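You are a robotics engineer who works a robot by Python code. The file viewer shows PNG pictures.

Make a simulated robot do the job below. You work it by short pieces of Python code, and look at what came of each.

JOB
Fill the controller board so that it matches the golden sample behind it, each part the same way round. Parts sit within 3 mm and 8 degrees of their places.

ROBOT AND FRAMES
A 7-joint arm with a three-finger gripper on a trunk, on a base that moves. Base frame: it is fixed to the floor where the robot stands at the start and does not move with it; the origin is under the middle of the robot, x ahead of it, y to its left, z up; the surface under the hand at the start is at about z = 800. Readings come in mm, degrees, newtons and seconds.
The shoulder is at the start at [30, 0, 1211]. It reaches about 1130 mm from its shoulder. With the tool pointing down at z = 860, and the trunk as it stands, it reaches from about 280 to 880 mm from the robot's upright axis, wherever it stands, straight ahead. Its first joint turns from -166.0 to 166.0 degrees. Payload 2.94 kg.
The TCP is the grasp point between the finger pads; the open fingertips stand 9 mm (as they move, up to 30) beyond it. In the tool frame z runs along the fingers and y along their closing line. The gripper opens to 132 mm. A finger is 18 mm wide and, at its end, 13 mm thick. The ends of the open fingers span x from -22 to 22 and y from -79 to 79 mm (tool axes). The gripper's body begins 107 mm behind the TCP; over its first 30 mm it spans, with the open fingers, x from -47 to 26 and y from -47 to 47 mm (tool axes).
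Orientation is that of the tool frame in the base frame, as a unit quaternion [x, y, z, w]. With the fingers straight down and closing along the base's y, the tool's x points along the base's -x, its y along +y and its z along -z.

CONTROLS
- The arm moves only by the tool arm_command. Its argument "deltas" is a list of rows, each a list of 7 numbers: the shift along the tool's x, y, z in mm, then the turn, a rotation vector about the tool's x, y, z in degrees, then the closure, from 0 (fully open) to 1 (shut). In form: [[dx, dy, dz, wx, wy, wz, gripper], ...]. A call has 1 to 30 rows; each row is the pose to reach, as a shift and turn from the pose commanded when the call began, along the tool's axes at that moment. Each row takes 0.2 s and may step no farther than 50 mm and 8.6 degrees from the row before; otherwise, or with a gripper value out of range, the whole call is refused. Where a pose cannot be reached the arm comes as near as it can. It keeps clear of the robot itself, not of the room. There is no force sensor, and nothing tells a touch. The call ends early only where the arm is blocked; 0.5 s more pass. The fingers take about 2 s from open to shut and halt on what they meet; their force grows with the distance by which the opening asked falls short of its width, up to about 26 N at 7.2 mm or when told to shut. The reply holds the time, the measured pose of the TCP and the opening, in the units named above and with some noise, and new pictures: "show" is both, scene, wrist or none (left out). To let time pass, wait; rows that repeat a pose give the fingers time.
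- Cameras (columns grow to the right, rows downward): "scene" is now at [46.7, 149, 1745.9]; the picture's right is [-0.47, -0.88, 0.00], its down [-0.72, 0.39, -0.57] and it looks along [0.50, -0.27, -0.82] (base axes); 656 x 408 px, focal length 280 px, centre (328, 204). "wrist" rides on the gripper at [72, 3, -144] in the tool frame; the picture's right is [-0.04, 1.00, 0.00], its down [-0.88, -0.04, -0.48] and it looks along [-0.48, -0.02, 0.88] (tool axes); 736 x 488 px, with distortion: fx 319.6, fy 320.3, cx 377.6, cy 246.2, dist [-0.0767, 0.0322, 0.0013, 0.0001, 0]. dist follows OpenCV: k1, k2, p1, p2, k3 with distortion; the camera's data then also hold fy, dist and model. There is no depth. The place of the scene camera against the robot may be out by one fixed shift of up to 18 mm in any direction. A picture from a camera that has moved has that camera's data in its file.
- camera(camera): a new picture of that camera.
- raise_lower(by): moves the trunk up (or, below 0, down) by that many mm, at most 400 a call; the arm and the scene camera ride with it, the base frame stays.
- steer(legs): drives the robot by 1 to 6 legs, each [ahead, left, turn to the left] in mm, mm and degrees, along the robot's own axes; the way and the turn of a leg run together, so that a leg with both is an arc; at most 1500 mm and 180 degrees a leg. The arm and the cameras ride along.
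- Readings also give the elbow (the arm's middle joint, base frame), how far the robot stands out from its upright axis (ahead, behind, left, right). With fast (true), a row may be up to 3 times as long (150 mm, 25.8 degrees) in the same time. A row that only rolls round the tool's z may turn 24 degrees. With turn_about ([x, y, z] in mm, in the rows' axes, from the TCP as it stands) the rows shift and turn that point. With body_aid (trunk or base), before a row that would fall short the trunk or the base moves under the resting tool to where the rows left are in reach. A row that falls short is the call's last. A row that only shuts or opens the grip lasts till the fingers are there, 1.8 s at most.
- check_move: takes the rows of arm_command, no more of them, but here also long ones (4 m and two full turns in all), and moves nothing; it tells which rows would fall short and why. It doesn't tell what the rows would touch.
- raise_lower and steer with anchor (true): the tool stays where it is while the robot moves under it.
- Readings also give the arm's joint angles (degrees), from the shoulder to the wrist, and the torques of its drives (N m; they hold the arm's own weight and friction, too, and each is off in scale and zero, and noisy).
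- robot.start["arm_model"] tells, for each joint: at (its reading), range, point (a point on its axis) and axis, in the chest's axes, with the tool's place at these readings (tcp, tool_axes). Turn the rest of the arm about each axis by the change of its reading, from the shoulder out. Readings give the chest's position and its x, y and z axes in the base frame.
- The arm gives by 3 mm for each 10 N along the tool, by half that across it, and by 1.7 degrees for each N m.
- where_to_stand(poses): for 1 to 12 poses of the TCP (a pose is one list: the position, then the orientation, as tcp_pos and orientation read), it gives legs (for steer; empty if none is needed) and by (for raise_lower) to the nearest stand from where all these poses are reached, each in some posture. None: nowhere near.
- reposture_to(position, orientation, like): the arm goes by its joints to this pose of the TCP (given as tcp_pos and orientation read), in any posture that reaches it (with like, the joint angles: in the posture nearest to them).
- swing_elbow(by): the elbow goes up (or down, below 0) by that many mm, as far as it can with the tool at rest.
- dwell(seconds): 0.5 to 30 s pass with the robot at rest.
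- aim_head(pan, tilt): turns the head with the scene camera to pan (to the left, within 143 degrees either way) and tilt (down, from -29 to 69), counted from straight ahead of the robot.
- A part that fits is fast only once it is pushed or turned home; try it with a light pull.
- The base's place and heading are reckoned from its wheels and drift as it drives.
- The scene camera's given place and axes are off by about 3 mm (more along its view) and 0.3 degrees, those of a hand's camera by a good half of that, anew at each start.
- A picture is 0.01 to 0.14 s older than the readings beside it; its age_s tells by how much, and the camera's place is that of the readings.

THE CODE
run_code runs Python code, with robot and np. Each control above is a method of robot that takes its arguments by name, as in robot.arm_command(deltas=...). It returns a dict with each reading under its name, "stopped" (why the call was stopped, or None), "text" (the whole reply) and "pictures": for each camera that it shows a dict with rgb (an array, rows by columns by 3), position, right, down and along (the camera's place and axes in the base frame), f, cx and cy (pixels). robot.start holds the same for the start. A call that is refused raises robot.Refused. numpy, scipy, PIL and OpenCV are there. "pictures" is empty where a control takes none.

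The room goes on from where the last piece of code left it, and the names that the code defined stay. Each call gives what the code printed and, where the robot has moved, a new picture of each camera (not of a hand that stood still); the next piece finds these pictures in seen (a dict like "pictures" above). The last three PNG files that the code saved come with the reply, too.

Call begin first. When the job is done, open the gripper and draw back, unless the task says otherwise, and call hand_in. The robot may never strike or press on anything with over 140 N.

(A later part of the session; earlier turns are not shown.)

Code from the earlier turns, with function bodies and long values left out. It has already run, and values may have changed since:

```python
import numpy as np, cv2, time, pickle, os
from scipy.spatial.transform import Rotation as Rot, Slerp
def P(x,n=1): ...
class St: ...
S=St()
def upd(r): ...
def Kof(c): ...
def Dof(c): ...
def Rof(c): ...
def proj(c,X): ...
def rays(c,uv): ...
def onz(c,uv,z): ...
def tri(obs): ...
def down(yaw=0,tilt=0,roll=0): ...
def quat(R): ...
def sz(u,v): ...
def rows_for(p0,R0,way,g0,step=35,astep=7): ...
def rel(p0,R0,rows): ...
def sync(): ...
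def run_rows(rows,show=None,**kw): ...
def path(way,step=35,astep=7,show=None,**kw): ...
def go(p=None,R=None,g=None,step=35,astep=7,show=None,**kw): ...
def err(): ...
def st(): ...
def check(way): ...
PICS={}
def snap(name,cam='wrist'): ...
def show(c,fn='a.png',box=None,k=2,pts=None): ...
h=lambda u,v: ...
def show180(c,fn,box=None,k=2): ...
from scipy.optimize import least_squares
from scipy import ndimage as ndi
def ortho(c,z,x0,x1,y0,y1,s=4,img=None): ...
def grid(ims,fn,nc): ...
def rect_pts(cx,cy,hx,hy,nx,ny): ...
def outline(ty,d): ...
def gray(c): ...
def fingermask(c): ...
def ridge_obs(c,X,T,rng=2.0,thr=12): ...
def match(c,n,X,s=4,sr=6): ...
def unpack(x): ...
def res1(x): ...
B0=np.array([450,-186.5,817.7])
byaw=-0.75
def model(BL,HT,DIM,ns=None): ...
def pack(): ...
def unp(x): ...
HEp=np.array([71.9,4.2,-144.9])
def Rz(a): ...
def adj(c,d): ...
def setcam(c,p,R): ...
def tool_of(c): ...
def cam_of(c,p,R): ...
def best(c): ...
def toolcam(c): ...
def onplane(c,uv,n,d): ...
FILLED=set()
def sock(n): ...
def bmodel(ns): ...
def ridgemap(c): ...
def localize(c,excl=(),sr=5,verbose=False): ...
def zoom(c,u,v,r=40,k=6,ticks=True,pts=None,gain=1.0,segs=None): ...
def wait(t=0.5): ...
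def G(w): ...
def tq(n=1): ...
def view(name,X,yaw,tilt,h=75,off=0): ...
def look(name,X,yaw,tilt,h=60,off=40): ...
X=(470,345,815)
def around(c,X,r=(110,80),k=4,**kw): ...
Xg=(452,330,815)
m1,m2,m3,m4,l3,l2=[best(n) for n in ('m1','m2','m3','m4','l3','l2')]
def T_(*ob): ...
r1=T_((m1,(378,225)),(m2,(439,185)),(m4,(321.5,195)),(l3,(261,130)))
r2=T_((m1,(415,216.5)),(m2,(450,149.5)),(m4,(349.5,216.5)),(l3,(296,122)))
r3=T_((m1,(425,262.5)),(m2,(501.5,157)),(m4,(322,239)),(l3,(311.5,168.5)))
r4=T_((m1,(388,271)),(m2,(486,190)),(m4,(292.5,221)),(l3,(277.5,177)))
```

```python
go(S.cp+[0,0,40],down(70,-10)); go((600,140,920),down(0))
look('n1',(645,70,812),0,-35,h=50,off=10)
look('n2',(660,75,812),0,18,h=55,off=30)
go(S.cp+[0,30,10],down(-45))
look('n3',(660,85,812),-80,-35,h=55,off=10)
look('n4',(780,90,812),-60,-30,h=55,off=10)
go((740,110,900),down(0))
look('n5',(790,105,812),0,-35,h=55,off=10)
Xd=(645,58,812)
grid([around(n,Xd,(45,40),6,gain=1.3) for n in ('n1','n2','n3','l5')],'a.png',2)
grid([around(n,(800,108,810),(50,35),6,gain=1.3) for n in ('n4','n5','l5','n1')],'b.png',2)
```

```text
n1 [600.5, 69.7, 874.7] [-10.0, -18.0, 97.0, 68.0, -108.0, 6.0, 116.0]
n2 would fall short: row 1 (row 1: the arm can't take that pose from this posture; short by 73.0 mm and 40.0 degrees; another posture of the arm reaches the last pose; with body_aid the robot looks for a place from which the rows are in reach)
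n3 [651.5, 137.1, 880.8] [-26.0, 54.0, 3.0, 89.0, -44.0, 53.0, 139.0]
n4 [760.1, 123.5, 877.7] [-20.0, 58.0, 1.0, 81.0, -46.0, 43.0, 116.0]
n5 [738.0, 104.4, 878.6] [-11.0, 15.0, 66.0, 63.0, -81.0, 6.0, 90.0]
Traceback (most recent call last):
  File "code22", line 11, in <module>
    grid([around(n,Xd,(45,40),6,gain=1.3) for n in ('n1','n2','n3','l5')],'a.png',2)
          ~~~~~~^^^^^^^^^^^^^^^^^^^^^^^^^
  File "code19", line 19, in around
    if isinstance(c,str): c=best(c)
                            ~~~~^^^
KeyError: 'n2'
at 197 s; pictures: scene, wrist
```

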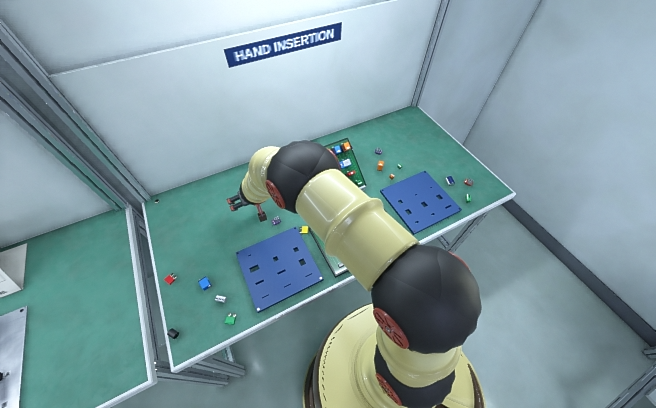

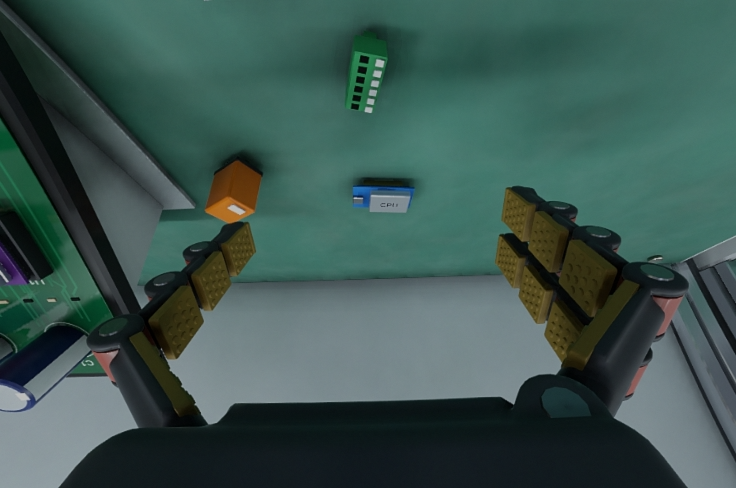

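```python
go((720,130,930),down(0,0),astep=4); st()
Xd=(645,58,812)
grid([around(n,Xd,(45,40),6,gain=1.3) for n in ('n1','l4','n3','l5')],'a.png',2)
grid([around(n,(800,108,810),(50,35),6,gain=1.3) for n in ('n4','n5','l5','n1')],'b.png',2)
```

```text
t 199.9 p [720.9, 130.2, 929.7] err ([0.9, 0.2, -0.3], [-0.23, 0.23, 0.11]) w 132.1 q [-11.0, 55.0, -10.0, 89.0, -0.0, 46.0, 11.0] elb [394.5, 66.4, 1462.8]
at 200 s; pictures: scene, wrist, a.png, b.png
```

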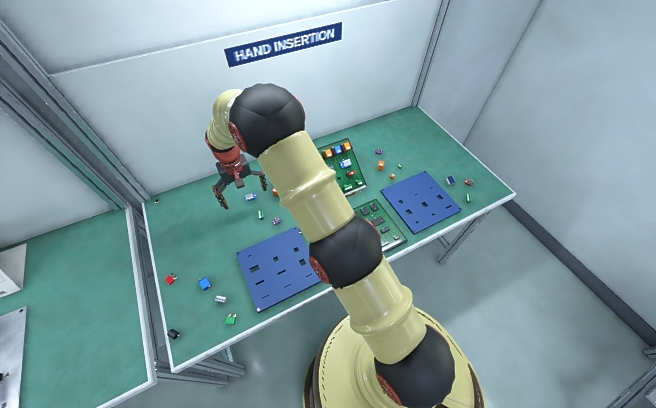

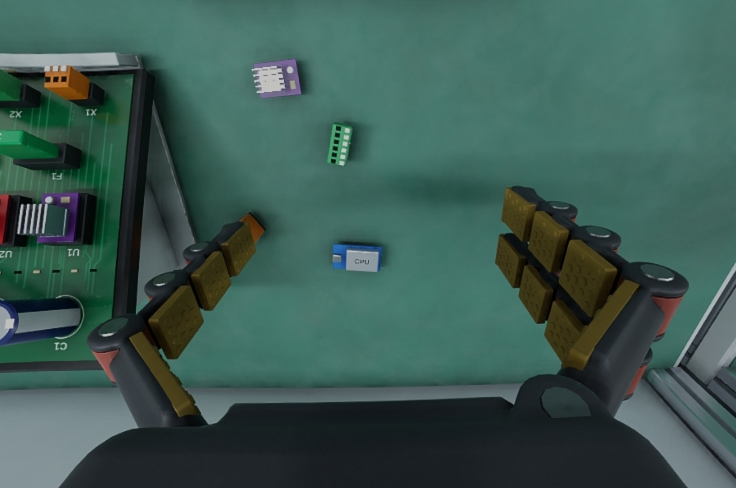

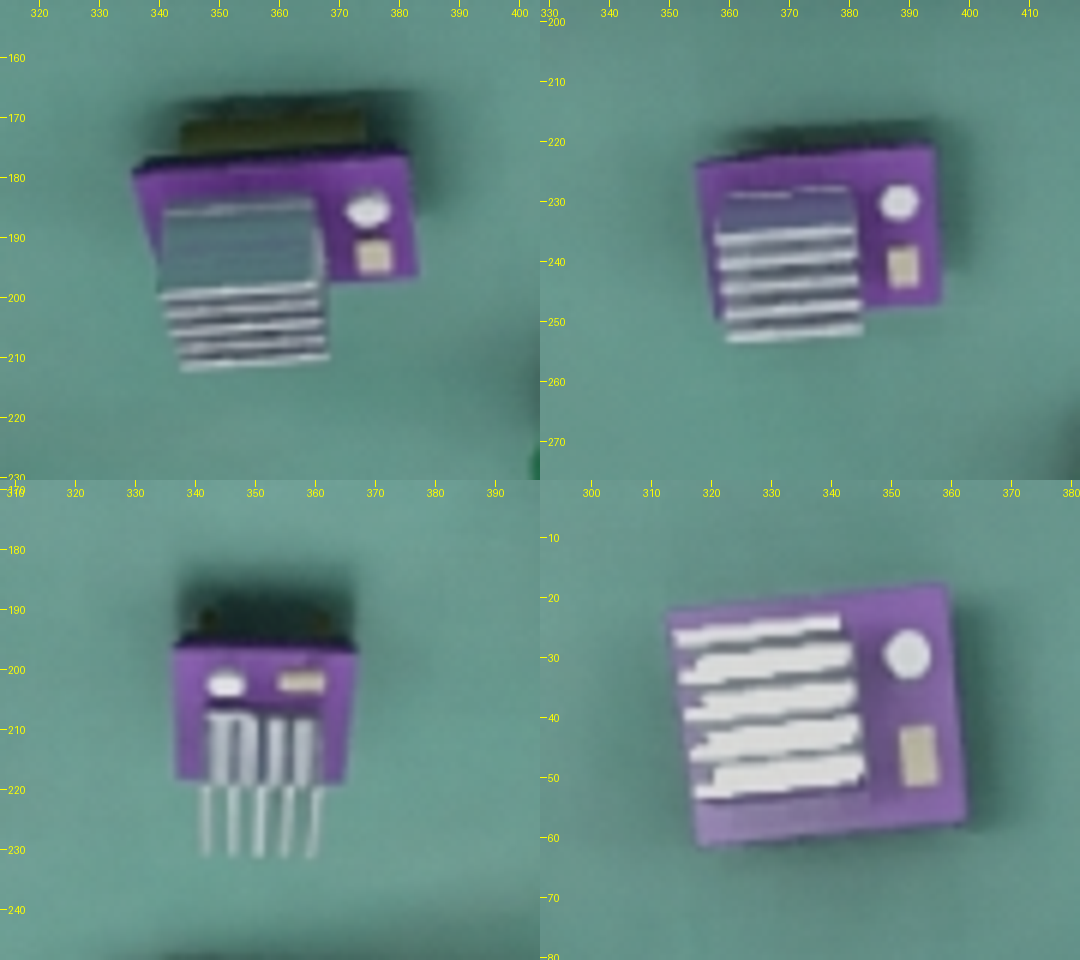

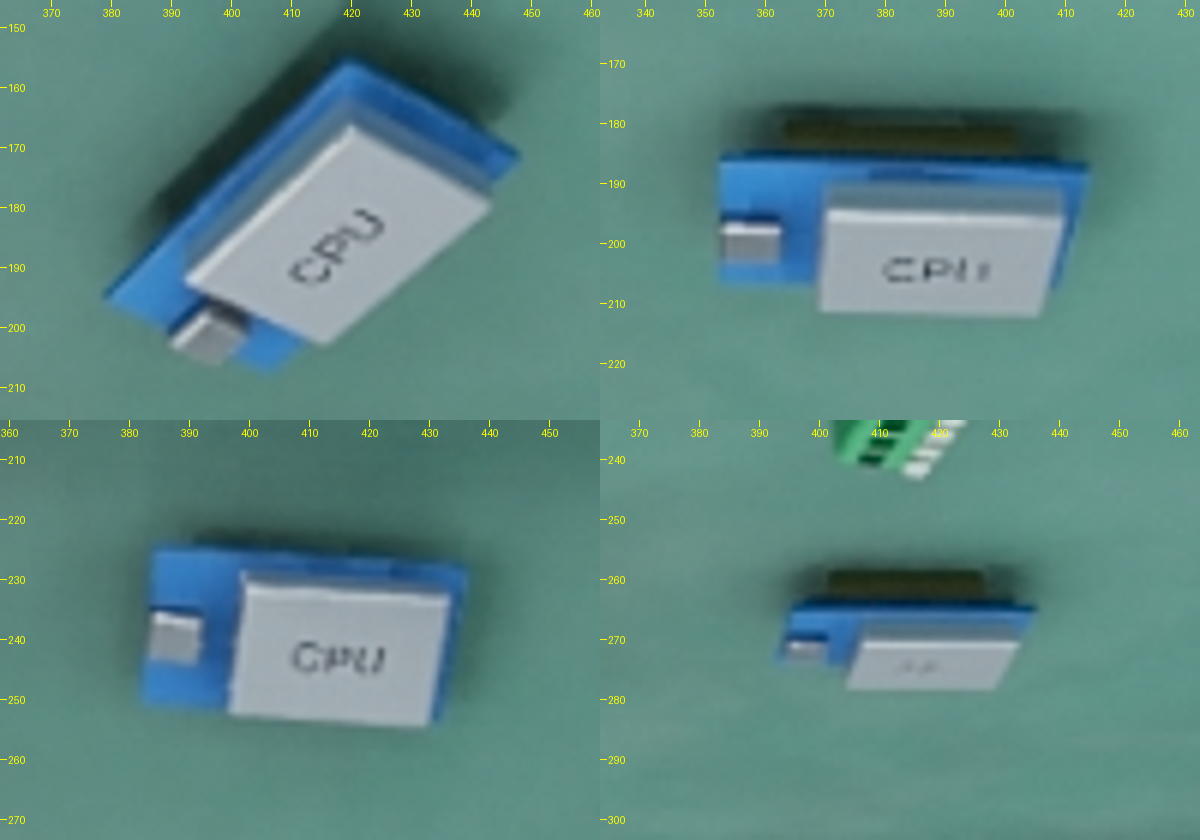

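```python
lib5=r'''
def Bx(x0,x1,y0,y1,z0,z1,use='all'): return dict(k='b',lo=np.array([x0,y0,z0],float),hi=np.array([x1,y1,z1],float),use=use)
def Ci(x,y,z,r,n=12): return dict(k='c',c=np.array([x,y,z],float),r=r,n=n)
def Cy(r,z0,z1): return dict(k='y',r=r,z0=z0,z1=z1)
def prims(kind,d):
    if kind in('T6','T3'):
        n=int(kind[1]); hy=n*d['pitch']/2+d['ey']; L=[Bx(-d['hx'],d['hx'],-hy,hy,0,d['h'])]
        for i in range(n):
            y=(i-(n-1)/2)*d['pitch']; L.append(Bx(d['bx']-d['bh'],d['bx']+d['bh'],y-d['bw'],y+d['bw'],d['h'],d['h']+.2,'top'))
        L.append(Bx(-3,3,-hy+1,hy-1,-d['pl'],0,'none')); return L
    if kind=='U':
        return [Bx(-d['hx'],d['hx'],-d['hy'],d['hy'],0,d['t'],'top'),Bx(d['s0'],d['s1'],-d['sy'],d['sy'],d['t'],d['h'],'fins'),Ci(d['px'],d['py'],d['pz'],d['pr'],10),
                Bx(-11,11,6.5,8.5,-d['pl'],0,'none'),Bx(-11,11,-8.5,-6.5,-d['pl'],0,'none')]
    if kind=='V':
        return [Bx(-d['hx'],d['hx'],-d['hy'],d['hy'],0,d['t'],'top'),Bx(-d['cx'],d['cx'],d['c0'],d['c1'],d['t'],d['h'],'top'),Bx(-d['ux'],d['ux'],d['u0'],d['u1'],d['t'],d['uh'],'top'),
                Bx(6.5,8.5,-15,15,-d['pl'],0,'none'),Bx(-8.5,-6.5,-15,15,-d['pl'],0,'none')]
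    if kind=='K':
        return [Bx(-d['hx'],d['hx'],-d['hy'],d['hy'],0,d['h'],'sil'),Bx(d['l0'],d['l1'],-d['ly'],d['ly'],d['h'],d['h']+1,'top')]+[Bx(x-.5,x+.5,y-2.3,y+2.3,-d['pl'],0,'none') for x,y in((6.5,5),(6.5,-5),(-6.5,0))]
    if kind=='F':
        return [Bx(-d['hx'],d['hx'],-d['hy'],d['hy'],0,d['h'],'sil')]+[Bx(-.5,.5,y-d['bw'],y+d['bw'],-d['pl'],0,'sil') for y in(-8,8)]
    if kind in('Cb','Ck'):
        return [Cy(d['r'],0,d['h']),Ci(0,0,d['h'],d['tr'],16)]+[Bx(-.4,.4,y-.4,y+.4,-d['pl'],0,'none') for y in(-5,5)]
def samples(pr,eye,allv=False):
    X=[];T=[];V=[];I=[]
    for k,b in enumerate(pr):
        if b['k']=='b':
            lo,hi=b['lo'],b['hi']; use=b['use']
            if use=='none' and not allv: continue
            for ax in range(3):
                a1,a2=[(1,2),(0,2),(0,1)][ax]
                n=b.get('n',None) or (10 if k==0 else (2 if use=='top' and hi[2]-lo[2]<1.1 else 5))
                for s1 in(0,1):
                    for s2 in(0,1):
                        top=(ax<2 and s2==1)
                        if use=='top' and not top: continue
                        if use=='fins' and not top and ax!=2: continue
                        p=lo.copy(); p[a1]=(lo,hi)[s1][a1]; p[a2]=(lo,hi)[s2][a2]
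                        f1=(eye[a1]-p[a1])*(2*s1-1)>0; f2=(eye[a2]-p[a2])*(2*s2-1)>0
                        vis=(f1!=f2) if use=='sil' else (f1 or f2)
                        if use=='top' and not f2: vis=False
                        if use=='fins': vis=(ax==0) or (ax==2 and f2)
                        for s in (np.linspace(.12,.88,n) if n>2 else (.35,.65)):
                            q=p.copy(); q[ax]=lo[ax]+s*(hi[ax]-lo[ax]); X.append(q); T.append(np.eye(3)[ax]); V.append(vis); I.append(k)
        elif b['k']=='c':
            for a in np.linspace(0,2*np.pi,b['n'],endpoint=False):
                X.append(b['c']+b['r']*np.array([np.cos(a),np.sin(a),0])); T.append(np.array([-np.sin(a),np.cos(a),0])); V.append(eye[2]>b['c'][2]+0.25*np.linalg.norm(eye[:2])); I.append(k)
        elif b['k']=='y':
            r=b['r']; a0=np.arctan2(eye[1],eye[0]); da=np.arccos(min(1,r/np.linalg.norm(eye[:2])))
            for a in(a0-da,a0+da):
                for s in np.linspace(.1,.9,10): X.append(np.array([r*np.cos(a),r*np.sin(a),b['z0']+s*(b['z1']-b['z0'])])); T.append(np.array([0,0,1.])); V.append(True); I.append(k)
            for z,sg in((b['z0'],-1),(b['z1'],1)):
                fe=(eye[2]-z)*sg>0
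                for a in np.linspace(0,2*np.pi,24,endpoint=False):
                    fs=np.cos(a-a0)>np.cos(da); rr=r-0.3
                    X.append(np.array([rr*np.cos(a),rr*np.sin(a),z-sg*0.3])); T.append(np.array([-np.sin(a),np.cos(a),0])); V.append(fe!=fs); I.append(k)
    return np.array(X),np.array(T),np.array(V),np.array(I)
def hitbox(X,eye,lo,hi):
    d=eye-X; d[np.abs(d)<1e-9]=1e-9; t1=(lo-X)/d; t2=(hi-X)/d
    tn=np.minimum(t1,t2).max(1); tf=np.maximum(t1,t2).min(1); return (tn<tf)&(tf>0.002)&(tn<1)
def tipz(w): return float(np.interp(w,[0,13,26,40,52,66,92,132],[26.3,27.9,28.8,29.3,29.2,28.3,24,9]))
def fingerboxes(w):
    z=tipz(w); h=w/2
    return [(np.array([3.5,h+.3,-70]),np.array([22.5,h+17,z])),(np.array([-22.5,h+.3,-70]),np.array([-3.5,h+17,z])),(np.array([-9.5,-h-17,-70]),np.array([9.5,-h-.3,z]))]
def visible(c,pr,p,R,fingers=True):
    eye=R.T@(c['position']-p); X,T,V,I=samples(pr,eye)
    for k,b in enumerate(pr):
        if b['k']=='b' and (b['hi']-b['lo']).min()>.5:
            m=0.6 if b['use']!='none' else 0
            V&=~(hitbox(X,eye,b['lo']-[m,m,-.1],b['hi']+[m,m,0])&(I!=k)&~((X[:,2]>=b['hi'][2]-.01)&(eye[2]>b['hi'][2])))
    if fingers and 'w' in c:
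        tp,tR=tool_of(c); Xt=(X@R.T+p-tp)@tR
        for lo,hi in fingerboxes(c['w']): V&=~hitbox(Xt,HEp,lo,hi)
    return X,T,V,I
def edge_obs(c,X,T,rng=2.0,thr=5):
    uv=proj(c,X); tv=proj(c,X+T*0.5)-uv; ln=np.linalg.norm(tv,axis=1,keepdims=True); tv/=ln; nv=np.c_[-tv[:,1],tv[:,0]]
    ss=np.arange(-rng-.75,rng+.75+1e-6,0.25)
    if 'sp' not in c: c['sp']=[ndi.spline_filter(255*(c['rgb'][...,i]/255.)**0.8) for i in range(3)]
    prof=0
    for k in (-1,0,1):
        pp=uv[:,None]+nv[:,None]*ss[None,:,None]+tv[:,None]*k*0.6
        prof=prof+np.stack([ndi.map_coordinates(g,[pp[...,1],pp[...,0]],order=3,mode='nearest',prefilter=False) for g in c['sp']],-1)/3
    g=np.linalg.norm(prof[:,4:]-prof[:,:-4],axis=2); s2=ss[2:-2]
    pk=np.zeros_like(g,bool); pk[:,1:-1]=(g[:,1:-1]>=g[:,2:])&(g[:,1:-1]>g[:,:-2])
    sc=np.where(pk,np.sqrt(g)*np.exp(-.5*(s2/rng)**2),0); j=sc.argmax(1); ii=np.arange(len(j)); ok=sc[ii,j]>0; j=np.clip(j,1,g.shape[1]-2)
    a,b,d=g[ii,j-1],g[ii,j],g[ii,j+1]; off=s2[j]+0.25*0.5*(a-d)/np.minimum(a-2*b+d,-1e-6)
    ok&=(b>thr)&(uv[:,0]>3)&(uv[:,0]<732)&(uv[:,1]>3)&(uv[:,1]<398)
    return uv+nv*off[:,None],nv,ok,np.clip(b/25,0.3,1)
def fit(kind,cams,p,R,sig=(5,5,1,1,1,10),free=(),camsig=(.7,.1),rngs=(4,2.5,1.5,1.25),p0=None,R0=None,verbose=True):
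    """pose (sig: prior in world x,y,z mm, rot deg about world axes) and dims in free"""
    d=dict(PD[kind]); p=np.array(p,float); p0=p.copy() if p0 is None else p0; R0=R if R0 is None else R0; nc=len(cams) if len(cams)>1 else 0
    x=np.r_[p-p0,np.degrees(Rot.from_matrix(R@R0.T).as_rotvec()),[d[k] for k in free],np.zeros(6*nc)]; d0=np.array([d[k] for k in free])
    def un(x):
        dd=dict(d); dd.update(zip(free,x[6:6+len(free)])); cs=[adj(c,x[6+len(free):].reshape(-1,6)[i]) for i,c in enumerate(cams)] if nc else cams
        return p0+x[:3],Rot.from_rotvec(np.radians(x[3:6])).as_matrix()@R0,dd,cs
    for c in cams: edge_obs(c,np.array([p]),np.array([[1.,0,0]]))
    for rng in rngs:
        p,R,dd,cs=un(x); pr=prims(kind,dd); E=[]
        for c in cs:
            X,T,V,I=visible(c,pr,p,R); uv,nv,ok,w=edge_obs(c,X@R.T+p,T@R.T,rng); ok&=V; E.append((uv,nv,ok,w,X,R.T@(c['position']-p)))
        def f(x):
            p,R,dd,cs=un(x); pr=prims(kind,dd) if free else None; r=[]
            for c,(uv,nv,ok,w,X,eye) in zip(cs,E):
                if free: X=samples(pr,eye)[0]
                r.append(((proj(c,X[ok]@R.T+p)-uv[ok])*nv[ok]).sum(1)*w[ok]/(0.2*rng))
            r=np.concatenate(r); r=np.sign(r)*np.sqrt(np.log1p(r*r))
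            return np.r_[r,x[:6]/np.array(sig),(x[6:6+len(free)]-d0)/3,(x[6+len(free):].reshape(-1,6)/np.repeat(camsig,3)).ravel()]
        o=least_squares(f,x,max_nfev=25,diff_step=None,x_scale=1.0); x=o.x
    p,R,dd,cs=un(x); n=sum(e[2].sum() for e in E); rr=np.abs(o.fun[:n])
    if verbose: print(kind,'p',P(p,2),'rpy',P(Rot.from_matrix(R).as_euler('xyz',degrees=True),2),'n',n,'inl',P((rr<1.2).mean(),2),{k:round(float(dd[k]),2) for k in free} or '')
    return p,R,dd,cs
def overlay(kind,c,p,R,d=None,r=(45,40),k=6,gain=1.3,extra=None):
    pr=prims(kind,d or PD[kind]); X,T,V,I=visible(c,pr,p,R); W=X[V]@R.T+p; TW=T[V]@R.T
    segs=[np.array([a-b*.4,a+b*.4]) for a,b in zip(W,TW)]+(extra or [])
    u,v=proj(c,p+R@[0,0,(d or PD[kind])['h']/2])[0]
    return zoom(c,u,v,r,k,gain=gain,segs=segs)
'''
open('lib5.py','w').write(lib5); exec(lib5)
PD={}
PD['T6']=dict(pitch=5.0,ey=0.3,hx=7,h=15,bx=2.8,bh=2,bw=1.6,pl=7)
PD['U']=dict(hx=15,hy=11,t=1.8,s0=-4.5,s1=13,sy=7.5,h=15,px=-10.5,py=-5,pz=4,pr=2.5,pl=6)
PD['V']=dict(hx=13,hy=22.5,t=1.8,cx=11,c0=-20,c1=9,h=7,ux=3.7,u0=15,u1=22.5,uh=5,pl=6)
PD['K']=dict(hx=13.2,hy=10.5,h=32.5,l0=-10.5,l1=-4.5,ly=5,pl=7)
PD['F']=dict(hx=4.5,hy=15,h=22,bw=4,pl=10)
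PD['Cb']=dict(r=11,h=34,tr=9.5,pl=6); PD['Ck']=dict(r=10,h=26,tr=8.5,pl=6)
n1,n3,n4,n5,l4,l5=[best(n) for n in ('n1','n3','n4','n5','l4','l5')]
a=T_((n1,(335.5,179)),(l4,(354.5,223.5)),(n3,(336.5,218.5)),(l5,(312.5,22)))
b=T_((n1,(381.5,176)),(l4,(394,220.5)),(n3,(336.5,196.5)),(l5,(359.5,17.5)))
c=T_((n1,(383.3,196.7)),(l4,(395.7,247)),(n3,(367,197)),(l5,(362.5,57.5)))
d=T_((n1,(340,199.5)),(l4,(357.7,236.3)),(n3,(341.7,231)),(l5,(313.5,27)))
e=T_((n1,(374.7,185.7)),(l4,(388.3,230)),(n3,(345.2,202.7)),(l5,(352.7,29.5)))
print('cpu')
a2=T_((n4,(378.5,195)),(n5,(352.5,186)),(l5,(384,224.5)),(n1,(396,264.5)))
b2=T_((n4,(419.5,155.5)),(n5,(414,187)),(l5,(436.5,228)),(n1,(436,264.7)))
c2=T_((n4,(406,207.5)),(n5,(352.5,207)),(l5,(382,251)),(n1,(392.5,274.5)))
d2=T_((n4,(419.7,166.3)),(n5,(409.5,195.5)),(l5,(433.3,232.3)),(n1,(433.3,270.3)))
```

```text
[632.1, 42.1, 810.9] [[-0.1, 0.5], [-0.1, -0.2], [0.7, -0.4], [-0.2, -1.1]]
[631.1, 74.0, 810.7] [[-0.2, 0.3], [-0.0, 0.1], [0.5, -0.4], [-0.2, -1.0]]
[655.1, 74.8, 810.6] [[-0.1, 0.0], [-0.2, -0.1], [0.9, 0.0], [0.2, -0.9]]
[636.8, 45.0, 824.8] [[-0.1, 0.3], [-0.3, -0.1], [0.8, -0.3], [0.1, -1.2]]
[638.2, 69.1, 813.0] [[0.1, -0.0], [-0.1, 0.1], [0.6, -0.1], [-0.1, -0.9]]
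cpu
[784.4, 85.7, 810.7] [[0.1, -0.7], [0.0, -0.5], [0.2, -0.1], [-0.5, 0.7]]
[789.9, 131.3, 810.3] [[-0.1, -1.2], [0.0, -0.0], [-0.4, 0.1], [-0.1, 0.6]]
[810.2, 82.7, 811.7] [[0.2, -0.1], [-0.2, -0.5], [-0.2, -0.0], [0.2, 0.3]]
[791.4, 127.8, 816.3] [[-0.5, -0.9], [0.3, -0.5], [-0.2, 0.5], [-0.1, 0.6]]
at 200 s; pictures: none, as the robot has not moved
```

```python
PD['U'].update(hx=16,hy=12,h=16,s0=-5,s1=13,px=-11,py=-5,pz=4.2)
PD['V'].update(hy=23)
PART={}
p,R,d,cs=fit('U',[n1,l4,n3,l5],(643.6,58.4,808.9),Rz(-88),free=('hx','hy','s0','s1','sy','h','px','py','pz','pr'),rngs=(2,1.5,1.25)); PD['U']=d; PART['Upl']=('U',p,R)
ims=[overlay('U',c,p,R,r=(35,30),k=5) for c in cs]
p,R,d,cs=fit('V',[n4,n5,l5,n1],(800,107,808.9),Rz(173),free=('hx','hy','cx','c0','c1','h','ux','u0','u1','uh'),rngs=(2,1.5,1.25)); PD['V']=d; PART['V']=('V',p,R)
ims+=[overlay('V',c,p,R,r=(35,30),k=5) for c in cs]
yaw=np.degrees(np.arctan2(19.5,16))+90
cen=np.array([449.6,329.1,808])-Rz(yaw)@[2.8,0,0]
p,R,d,cs=fit('T6',[m1,m2,m3,m4],cen,Rz(yaw),free=('pitch','ey','hx','h','bx','bh','bw'),rngs=(3,2,1.5,1.25)); PD['T6']=d; PART['Tw']=('T6',p,R)
ims+=[overlay('T6',c,p,R,r=(35,30),k=5) for c in cs]
az=(r1+r2-r3-r4); az[2]=0; az/=np.linalg.norm(az); ax=np.cross(az,[0,0,1]); 
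if ax@(r2-r1)<0: ax=-ax
Rk=np.array([ax,np.cross(az,ax),az]).T
p,R,d,cs=fit('K',[m1,m2,m3,m4,l3],(r3+r4)/2-[0,0,10.5],Rk,free=('hx','hy','h','l0','l1','ly'),rngs=(3,2,1.5,1.25)); PD['K']=d; PART['Kb']=('K',p,R)
ims+=[overlay('K',c,p,R,r=(44,37),k=4) for c in cs[:4]]
grid(ims,'a.png',4)
```

```text
U p [643.44, 58.52, 808.78] rpy [-0.23, 0.07, -87.92] n 243 inl 0.91 {'hx': 15.93, 'hy': 11.95, 's0': -5.75, 's1': 12.9, 'sy': 7.96, 'h': 15.73, 'px': -10.99, 'py': -5.04, 'pz': 4.29, 'pr': 2.38}
V p [800.38, 107.08, 808.97] rpy [0.29, 0.77, 173.47] n 266 inl 0.89 {'hx': 13.11, 'hy': 23.17, 'cx': 10.79, 'c0': -19.85, 'c1': 10.03, 'h': 7.71, 'ux': 3.98, 'u0': 15.39, 'u1': 22.6, 'uh': 5.15}
T6 p [451.42, 327.44, 809.18] rpy [0.15, -1.1, 140.87] n 505 inl 0.88 {'pitch': 5.04, 'ey': 0.03, 'hx': 7.44, 'h': 13.02, 'bx': 2.56, 'bh': 1.84, 'bw': 1.55}
K p [544.17, 363.81, 812.11] rpy [-90.8, 0.4, 100.8] n 298 inl 0.86 {'hx': 12.85, 'hy': 9.97, 'h': 33.35, 'l0': -11.05, 'l1': -5.01, 'ly': 6.07}
at 200 s; pictures: a.png
```

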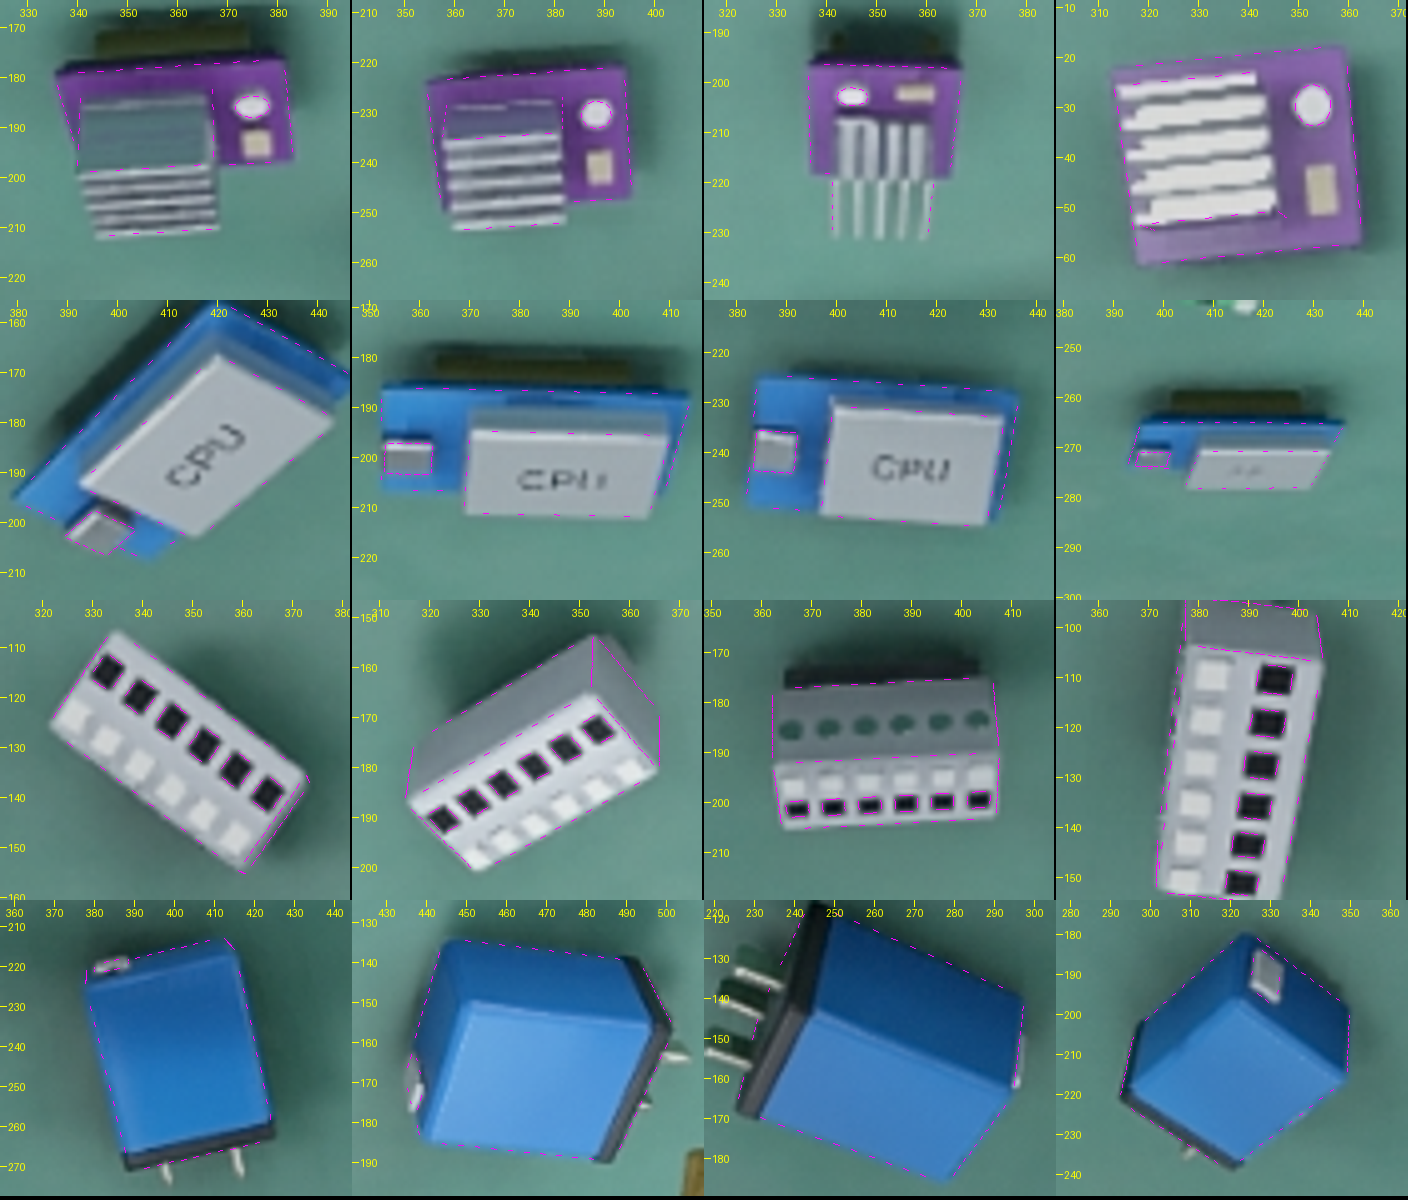

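```python
PD['U'].update(hx=16,hy=12,s0=-5.1,s1=13,sy=8,h=15.8,px=-11,py=-5,pz=4.3,pr=2.4,pl=7)
PD['V'].update(hx=13,hy=23,cx=10.9,c0=-19.9,c1=10,h=7.7,pl=7)
PD['T6'].update(pitch=5.05,ey=0,hx=7.45,h=13,pl=7.5); PD['T3']=dict(PD['T6'])
PD['K'].update(hx=12.85,hy=9.95,h=33.5,l0=-11,l1=-5,ly=6,pl=7.5)
ZT=801.6
lib6=r'''
import types as _ty
def yaw_of(R): return float(np.degrees(np.arctan2(R[1,0],R[0,0])))
def tyaw(R): return float(np.degrees(np.arctan2(-R[0,1],R[1,1])))
def wrap(a): return (a+180)%360-180
GC=np.array([-0.8,-0.4])
def save(): pickle.dump(dict(PD=PD,PART=PART,FILLED=FILLED,B0=B0,byaw=byaw),open('state.pkl','wb'))
def yawpath(y0,y1,n=None):
    n=n or max(1,int(np.ceil(abs(y1-y0)/60))); return [y0+(y1-y0)*(i+1)/n for i in range(n)]
def cur_yaw():
    y=tyaw(S.cR); e=-S.q[0]-S.q[6]; return y+360*round((e-y)/360)
def travel(p,yaw,z=None,g=None,step=35,via=()):
    """tool down: up to z, over (through via), down to p"""
    p=np.array(p,float); y0=cur_yaw(); z=z or max(S.cp[2],p[2]); way=[]
    if z>S.cp[2]+1: way.append((np.r_[S.cp[:2],z],None))
    pts=[S.cp[:2]]+[np.array(v,float) for v in via]+[p[:2]]; L=np.r_[0,np.cumsum([np.linalg.norm(a-b) for a,b in zip(pts[1:],pts[:-1])])]+np.arange(len(pts))*1e-6
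    n=max(1,int(np.ceil(max(L[-1]/step,abs(yaw-y0)/7)))); 
    for i in range(1,n+1):
        s=i/n; way.append(([np.interp(s*L[-1],L,[q[0] for q in pts]),np.interp(s*L[-1],L,[q[1] for q in pts]),z],down(y0+(yaw-y0)*s),g))
    if z>p[2]+.1: way.append((p,None))
    return path(way,step=step+.5,astep=7.2)
def moveby(c,pt,Rt,dz=0,**kw):
    """bring the tool, whose pose by camera c is tool_of(c), to pt,Rt"""
    p,R=tool_of(c); return go(c['cp']+(np.array(pt)-p)+[0,0,dz],Rt@R.T@c['cR'],**kw)
def grasp_pose(pp,pR,dyaw,w,ztip,off=(0,0)):
    """tool down at part yaw+dyaw; off: grasp centre in the part's frame; ztip: tips over the part's origin"""
    R=down(yaw_of(pR)+dyaw); c=pp+pR@[off[0],off[1],ztip]
    return c-R@[GC[0],GC[1],tipz(w)],R
def see(name,sig=(8,8,.5,.5,.5,15),rngs=(5,3,1.5,1.25),n=None):
    kind,p,R=PART[name]; c=best(snap(n or 'last'))
    p,R,_,_=fit(kind,[c],p,R,sig=sig,rngs=rngs); PART[name]=(kind,p,R); return c
def coarse(kind,c,p,R,sr=8,yaws=(0,),axis=(0,0,1)):
    g=np.stack([ndi.gaussian_gradient_magnitude(c['rgb'][...,i].astype(float),0.8) for i in range(3)],-1); g=np.sqrt(np.linalg.norm(g,axis=2)); bs=(-1,)
    pr=prims(kind,PD[kind]); cen=p+R@[0,0,PD[kind]['h']/2]
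    for y in yaws:
        Q=Rot.from_rotvec(np.radians(y)*np.array(axis)).as_matrix(); R2=Q@R; p2=cen+Q@(p-cen); X,T,V,I=visible(c,pr,p2,R2); W=X[V]@R2.T+p2
        D=np.array([(a,b,0) for a in np.arange(-sr,sr+.1,.7) for b in np.arange(-sr,sr+.1,.7)])
        uv=proj(c,(W[None]+D[:,None]).reshape(-1,3)); s=ndi.map_coordinates(g,[uv[:,1],uv[:,0]],order=1).reshape(len(D),-1).mean(1); j=s.argmax()
        if s[j]>bs[0]: bs=(s[j],p2+D[j],R2)
    return bs[1],bs[2]
def find(name,sr=5,yaws=(0,),sig=(8,8,.5,.5,.5,15),n='last'):
    kind,p,R=PART[name]; c=best(snap(n)); p,R=coarse(kind,c,p,R,sr,yaws)
    p,R,_,_=fit(kind,[c],p,R,sig=sig,rngs=(2,1.5,1.25)); PART[name]=(kind,p,R); return c
def pov(name,c,**kw):
    kind,p,R=PART[name]; return overlay(kind,c,p,R,**kw)
H=St()
def inhand(c=None,sig=(2,2,1,2,2,3),rngs=(2.5,1.5,1.25),prior=True):
    c=c or snap('hand'); tc=toolcam(c)
    H.p,H.R,_,_=fit(H.kind,[tc],H.p,H.R,sig=sig,rngs=rngs,p0=H.p0 if prior else None,R0=H.R0 if prior else None); return tc
def grab(name,c_tool,g=1.0):
    """c_tool: the tool's pose (p,R) in the frame in which the part was seen"""
    kind,p,R=PART[name]; tp,tR=c_tool; H.name=name; H.kind=kind; H.p=tR.T@(p-tp); H.R=tR.T@R; H.p0=H.p.copy(); H.R0=H.R.copy()
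    go(g=g); wait(0.8); print('width',S.w)
def Fz(t0,t=None):
    t=np.array(S.r['joint torques']) if t is None else t
    r=np.hypot(S.p[0]-30,S.p[1]) if not hasattr(S,'sh') else np.hypot(*(S.p[:2]-S.sh)); return float((t[1]-t0[1])/r*1000)
'''
open('lib6.py','w').write(lib6); exec(lib6)
kind,p,R=PART['Tw']; R=Rz(yaw_of(R)); PART['Tw']=(kind,np.r_[p[:2],ZT+7.5],R)
gp,gR=grasp_pose(p,R,-90,15,2.5)
travel(gp+[0,0,30],tyaw(gR),z=930,g=G(35)); wait(1); st()
c=find('Tw'); pov('Tw',c,r=(70,60),k=5).save('a.png')
```

```text
t 203.8 p [450.7, 326.9, 869.9] err ([0.1, -0.2, 0.2], [-0.2, 0.16, -0.05]) w 34.3 q [-38.0, 41.0, 2.0, 114.0, 0.0, 23.0, -13.0] elb [290.6, 199.3, 1505.7]
T6 p [451.69, 327.7, 809.23] rpy [0.24, -0.42, 140.53] n 118 inl 0.94
at 204 s; pictures: scene, wrist, a.png
```

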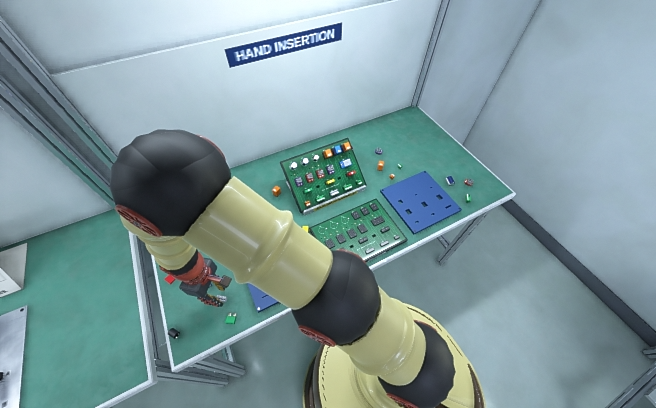

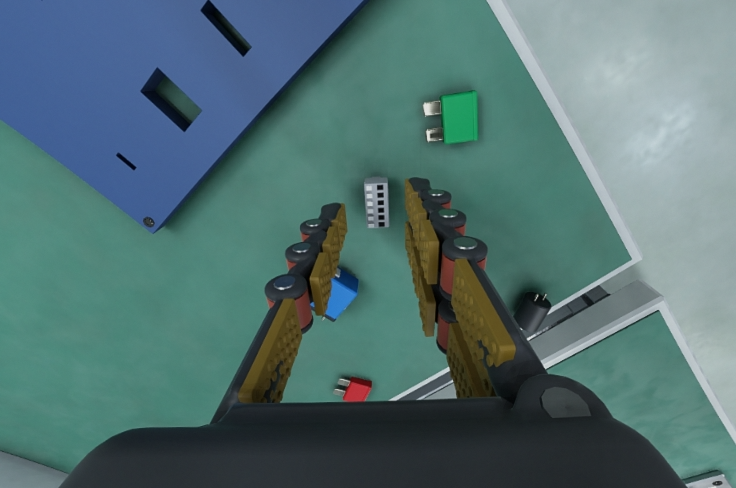

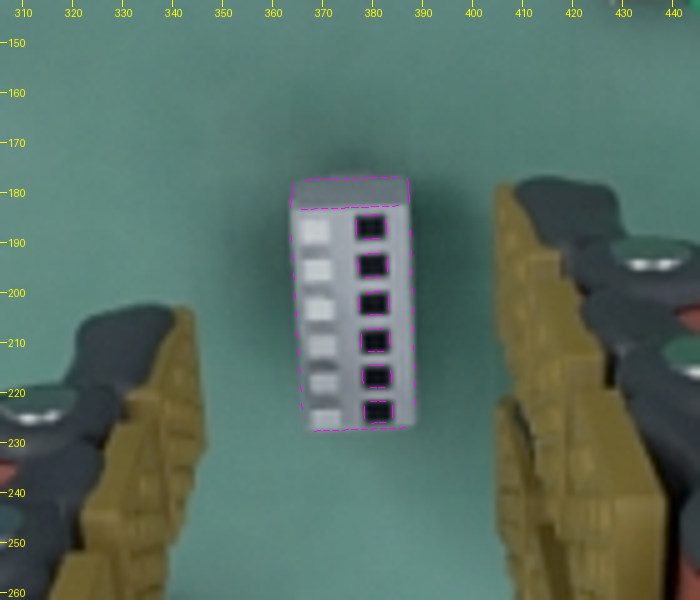

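```python
def descend(name,c,dyaw,w,ztip,off=(0,0)):
    kind,p,R=PART[name]; gp,gR=grasp_pose(p,R,dyaw,w,ztip,off)
    moveby(c,gp,gR,step=12); wait(0.8); c=best(snap('last'))
    p,R,_,_=fit(kind,[c],p,R,sig=(4,4,.6,.5,.5,5),rngs=(2.5,1.5,1.25)); PART[name]=(kind,p,R)
    gp,gR=grasp_pose(p,R,dyaw,w,ztip,off); tp,tR=tool_of(c); e=tR.T@(gp-tp); print('off in tool',P(e,2),'yaw',P(wrap(tyaw(gR)-tyaw(tR)),2))
    if np.abs(e).max()>0.5:
        moveby(c,gp,gR); wait(0.6); c=best(snap('last')); p,R,_,_=fit(kind,[c],p,R,sig=(4,4,.6,.5,.5,5),rngs=(2.5,1.5,1.25)); PART[name]=(kind,p,R)
        tp,tR=tool_of(c); print('off in tool',P(tR.T@(grasp_pose(p,R,dyaw,w,ztip,off)[0]-tp),2))
    return c
def close(name,c,w,squeeze=8):
    kind,p,R=PART[name]; tp,tR=tool_of(c); H.name=name; H.kind=kind; H.p=tR.T@(p-tp); H.R=tR.T@R; H.p0=H.p.copy(); H.R0=H.R.copy(); H.w=w
    w0=S.w; gs=np.arange(w0-4,w-squeeze-.1,-4.)
    run_rows([(S.cp,S.cR,G(x)) for x in list(gs)+[w-squeeze]]); wait(0.8); print('width',S.w,'expected in hand',P(H.p,2))
def hov(tc,**kw): return overlay(H.kind,tc,H.p,H.R,**kw)
c=descend('Tw',c,-90,15,2.5); i1=pov('Tw',c,r=(60,50),k=4)
close('Tw',c,15)
go(S.cp+[0,0,40],step=15); wait(0.5); tc=inhand(); print(S.w)
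grid([i1,hov(tc,r=(60,50),k=4)],'a.png',2)
```

```text
T6 p [451.48, 327.67, 809.57] rpy [-0.3, -0.78, 140.54] n 116 inl 0.93 
off in tool [-0.14, -0.51, -0.31] yaw -0.25
T6 p [451.61, 327.62, 809.25] rpy [-0.31, -0.8, 140.88] n 118 inl 0.87 
off in tool [0.03, -0.13, 0.06]
width 15.1 expected in hand [-0.67, -0.56, 30.6]
T6 p [-0.38, -0.26, 30.09] rpy [-179.39, 1.04, 90.33] n 106 inl 0.84 
15.1
at 212 s; pictures: scene, wrist, a.png
```

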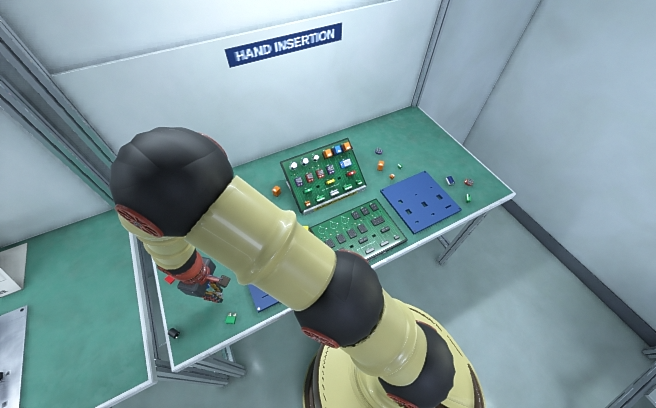

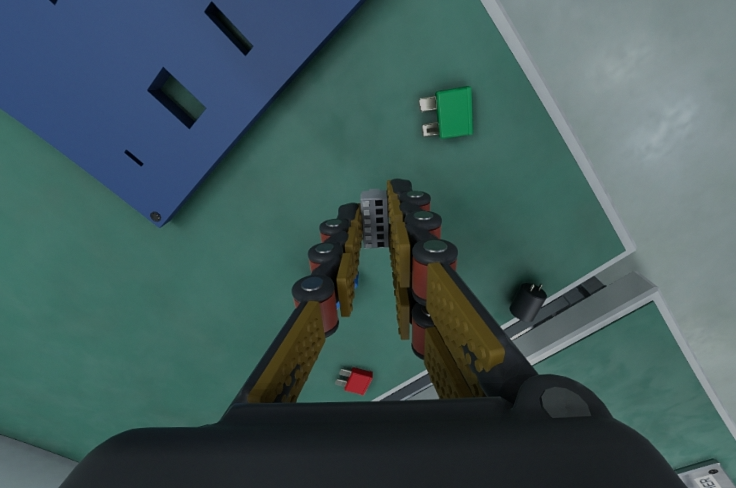

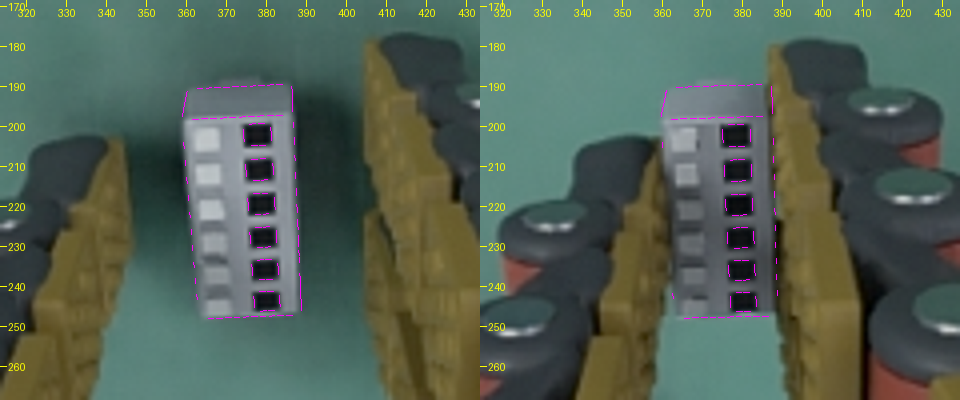

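```python
lib7=r'''
def hov(tc,**kw): return overlay(H.kind,tc,H.p,H.R,**kw)
def target(n,dz=0):
    Rp=Rz(byaw); R=Rp@H.R.T; p=sock(n)+[0,0,dz]-R@H.p; return p,R
def where(n,name='last'):
    c=localize(snap(name),excl=()); tp,tR=tool_of(c); pp=tp+tR@H.p; pR=tR@H.R
    e=Rz(byaw).T@(pp-sock(n)); a=Rot.from_matrix(Rz(byaw).T@pR).as_euler('xyz',degrees=True)
    return c,e,a
def align(n,dz,tol=0.25,nmax=4):
    for i in range(nmax):
        c,e,a=where(n); print('  at',P(e,2),P(a,2),'n',c['n'])
        if np.abs(e[:2]).max()<tol and abs(e[2]-dz)<0.6 and np.abs(a).max()<0.5: break
        if i<nmax-1: moveby(c,*target(n,dz),step=10); wait(0.8)
    return c
def press(n,zs,fmax=6,t0=None,corr=True):
    """lower by commanded steps; zs are heights of the part over its seat as if nothing resisted"""
    c,e,a=where(n); base=S.cp.copy(); z0=e[2]; t0=tq(2) if t0 is None else t0; H.t0=t0; H.base=base-[0,0,z0]
    for z in zs:
        go(H.base+[0,0,z]); wait(0.5); f=Fz(t0); c,e,a=where(n); print('  cmd',z,'at',P(e,2),P(a,1),'F',round(f,1),'w',S.w)
        if f>fmax: break
    return c,e,f
def more(n,zs,fmax=20):
    for z in zs:
        go(H.base+[0,0,z]); wait(0.5); f=Fz(H.t0); c,e,a=where(n); print('  cmd',z,'at',P(e,2),P(a,1),'F',round(f,1),'w',S.w)
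        if f>fmax: break
    return c,e,f
def sockview(n,c,r=(70,55),k=5):
    tp,tR=tool_of(c); W,T,_=bmodel([n]); segs=[np.array([a-b*.5,a+b*.5]) for a,b in zip(W,T)]
    return overlay(H.kind,c,tp+tR@H.p,tR@H.R,r=r,k=k,extra=segs)
'''
open('lib7.py','w').write(lib7); exec(lib7)
H.R=H.R0=Rot.from_euler('xyz',[180,0,90],degrees=True).as_matrix(); tc=inhand(sig=(2,2,.7,.4,.6,.5))
p,R=target('X3',25); print(tyaw(R))
travel(p,tyaw(R),z=900); wait(1); st()
tc=inhand(sig=(2,2,.7,.4,.6,.5))
c=align('X3',10.5); sockview('X3',c).save('a.png')
```

```text
T6 p [-0.44, -0.39, 30.08] rpy [-179.66, 0.38, 90.36] n 107 inl 0.86 
-90.38900011187437
t 219.1 p [368.2, -184.8, 882.1] err ([0.4, 0.3, -0.4], [0.0, 0.0, -0.02]) w 15.1 q [29.0, 25.0, 14.0, 131.0, 0.0, 10.0, 61.0] elb [267.9, -128.7, 1551.7]
T6 p [-0.08, -0.38, 29.52] rpy [-179.51, 0.43, 90.32] n 110 inl 0.91 
  at [2.37, 0.34, 25.73] [0.52, -0.34, 0.09] n 404
  at [-0.79, 0.21, 10.85] [0.11, -0.05, 0.09] n 357
  at [0.14, -0.45, 11.19] [0.1, -0.08, 0.09] n 366
  at [-0.37, 0.57, 10.56] [-0.29, 0.21, -0.41] n 369
at 224 s; pictures: scene, wrist, a.png
```

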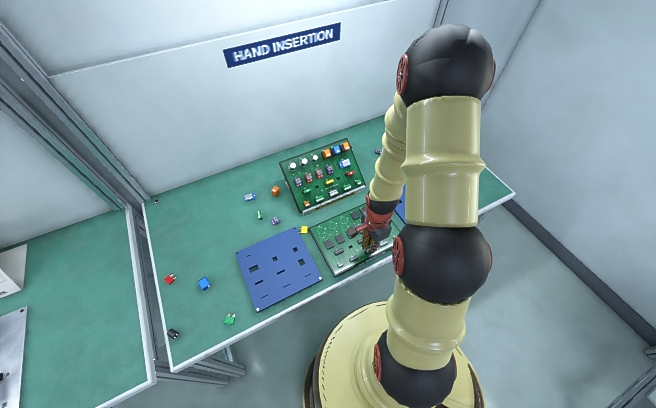

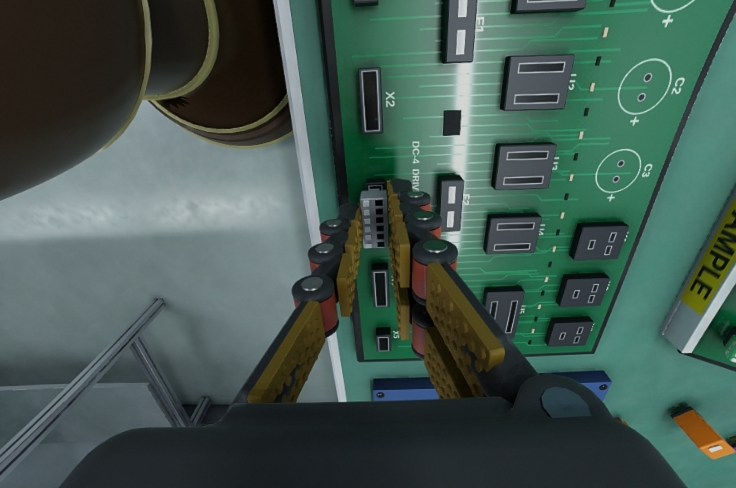

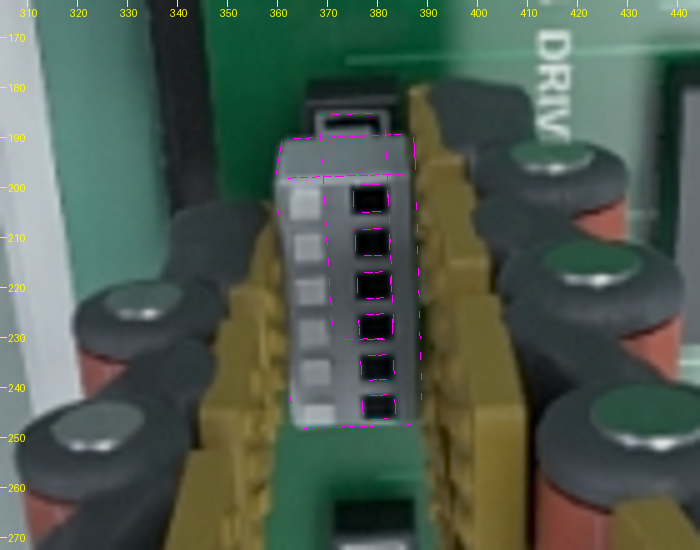

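```python
go(S.cp+[0.25,-0.35,0]); wait(0.5)
c,e,f=press('X3',[8.5,7,6,5,4,3,2,1,0],fmax=5)
sockview('X3',c).save('a.png')
```

```text
cmd 8.5 at [0.09, 0.11, 8.29] [-0.3, 0.3, -0.4] F 0.1 w 15.1
  cmd 7 at [0.13, 0.01, 6.75] [-0.3, 0.3, -0.4] F -0.6 w 15.1
  cmd 6 at [0.1, 0.16, 5.82] [-0.3, 0.3, -0.4] F -1.0 w 15.1
  cmd 5 at [0.11, 0.15, 5.04] [-0.3, 0.2, -0.4] F -0.9 w 15.1
  cmd 4 at [0.14, 0.15, 3.41] [-0.3, 0.2, -0.4] F -1.1 w 15.1
  cmd 3 at [0.12, 0.17, 2.9] [-0.3, 0.3, -0.4] F -0.7 w 15.1
  cmd 2 at [0.15, 0.16, 2.06] [-0.3, 0.2, -0.4] F -0.7 w 15.1
  cmd 1 at [0.15, 0.14, 1.24] [-0.3, 0.3, -0.4] F -1.1 w 15.1
  cmd 0 at [0.08, 0.29, 1.27] [-0.2, 0.1, -0.4] F 3.2 w 15.1
at 234 s; pictures: scene, wrist, a.png
```

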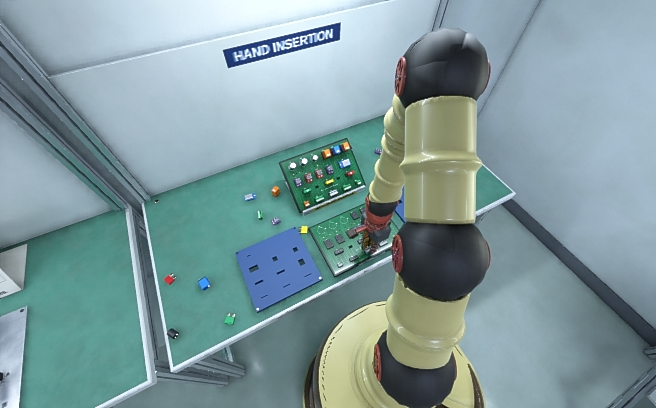

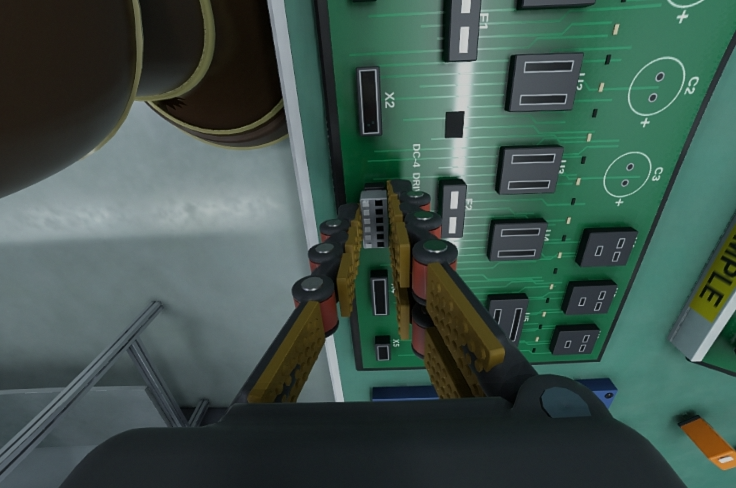

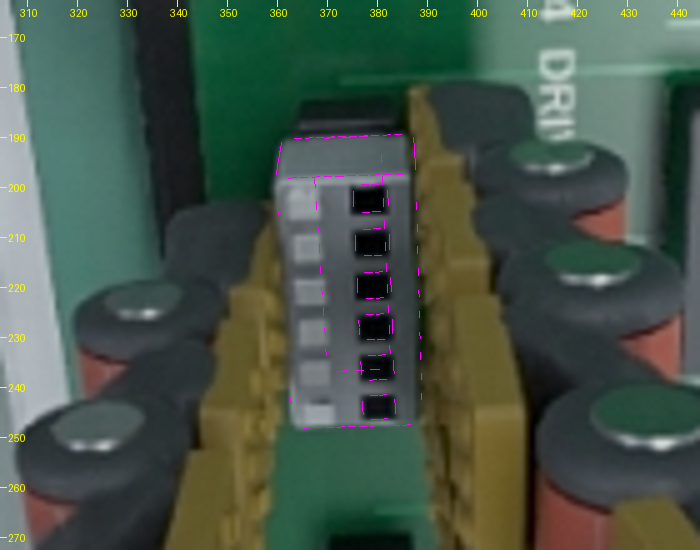

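```python
c,e,f=more('X3',[-1,-2,-3,-4,-5],fmax=15)
tc=inhand(sig=(2,2,.7,.4,.6,.5))
sockview('X3',c).save('a.png')
```

```text
cmd -1 at [0.06, 0.29, 1.24] [-0.2, 0.1, -0.4] F 7.5 w 15.1
  cmd -2 at [0.05, 0.31, 1.2] [-0.2, 0.2, -0.4] F 8.4 w 15.1
  cmd -3 at [0.05, 0.32, 1.22] [-0.3, 0.2, -0.3] F 10.3 w 15.1
  cmd -4 at [0.06, 0.33, 1.19] [-0.3, 0.3, -0.4] F 14.3 w 15.1
  cmd -5 at [0.05, 0.34, 1.15] [-0.3, 0.3, -0.4] F 16.6 w 15.1
T6 p [-0.04, -0.46, 29.5] rpy [-178.74, 0.68, 90.61] n 110 inl 0.88
at 238 s; pictures: scene, wrist, a.png
```

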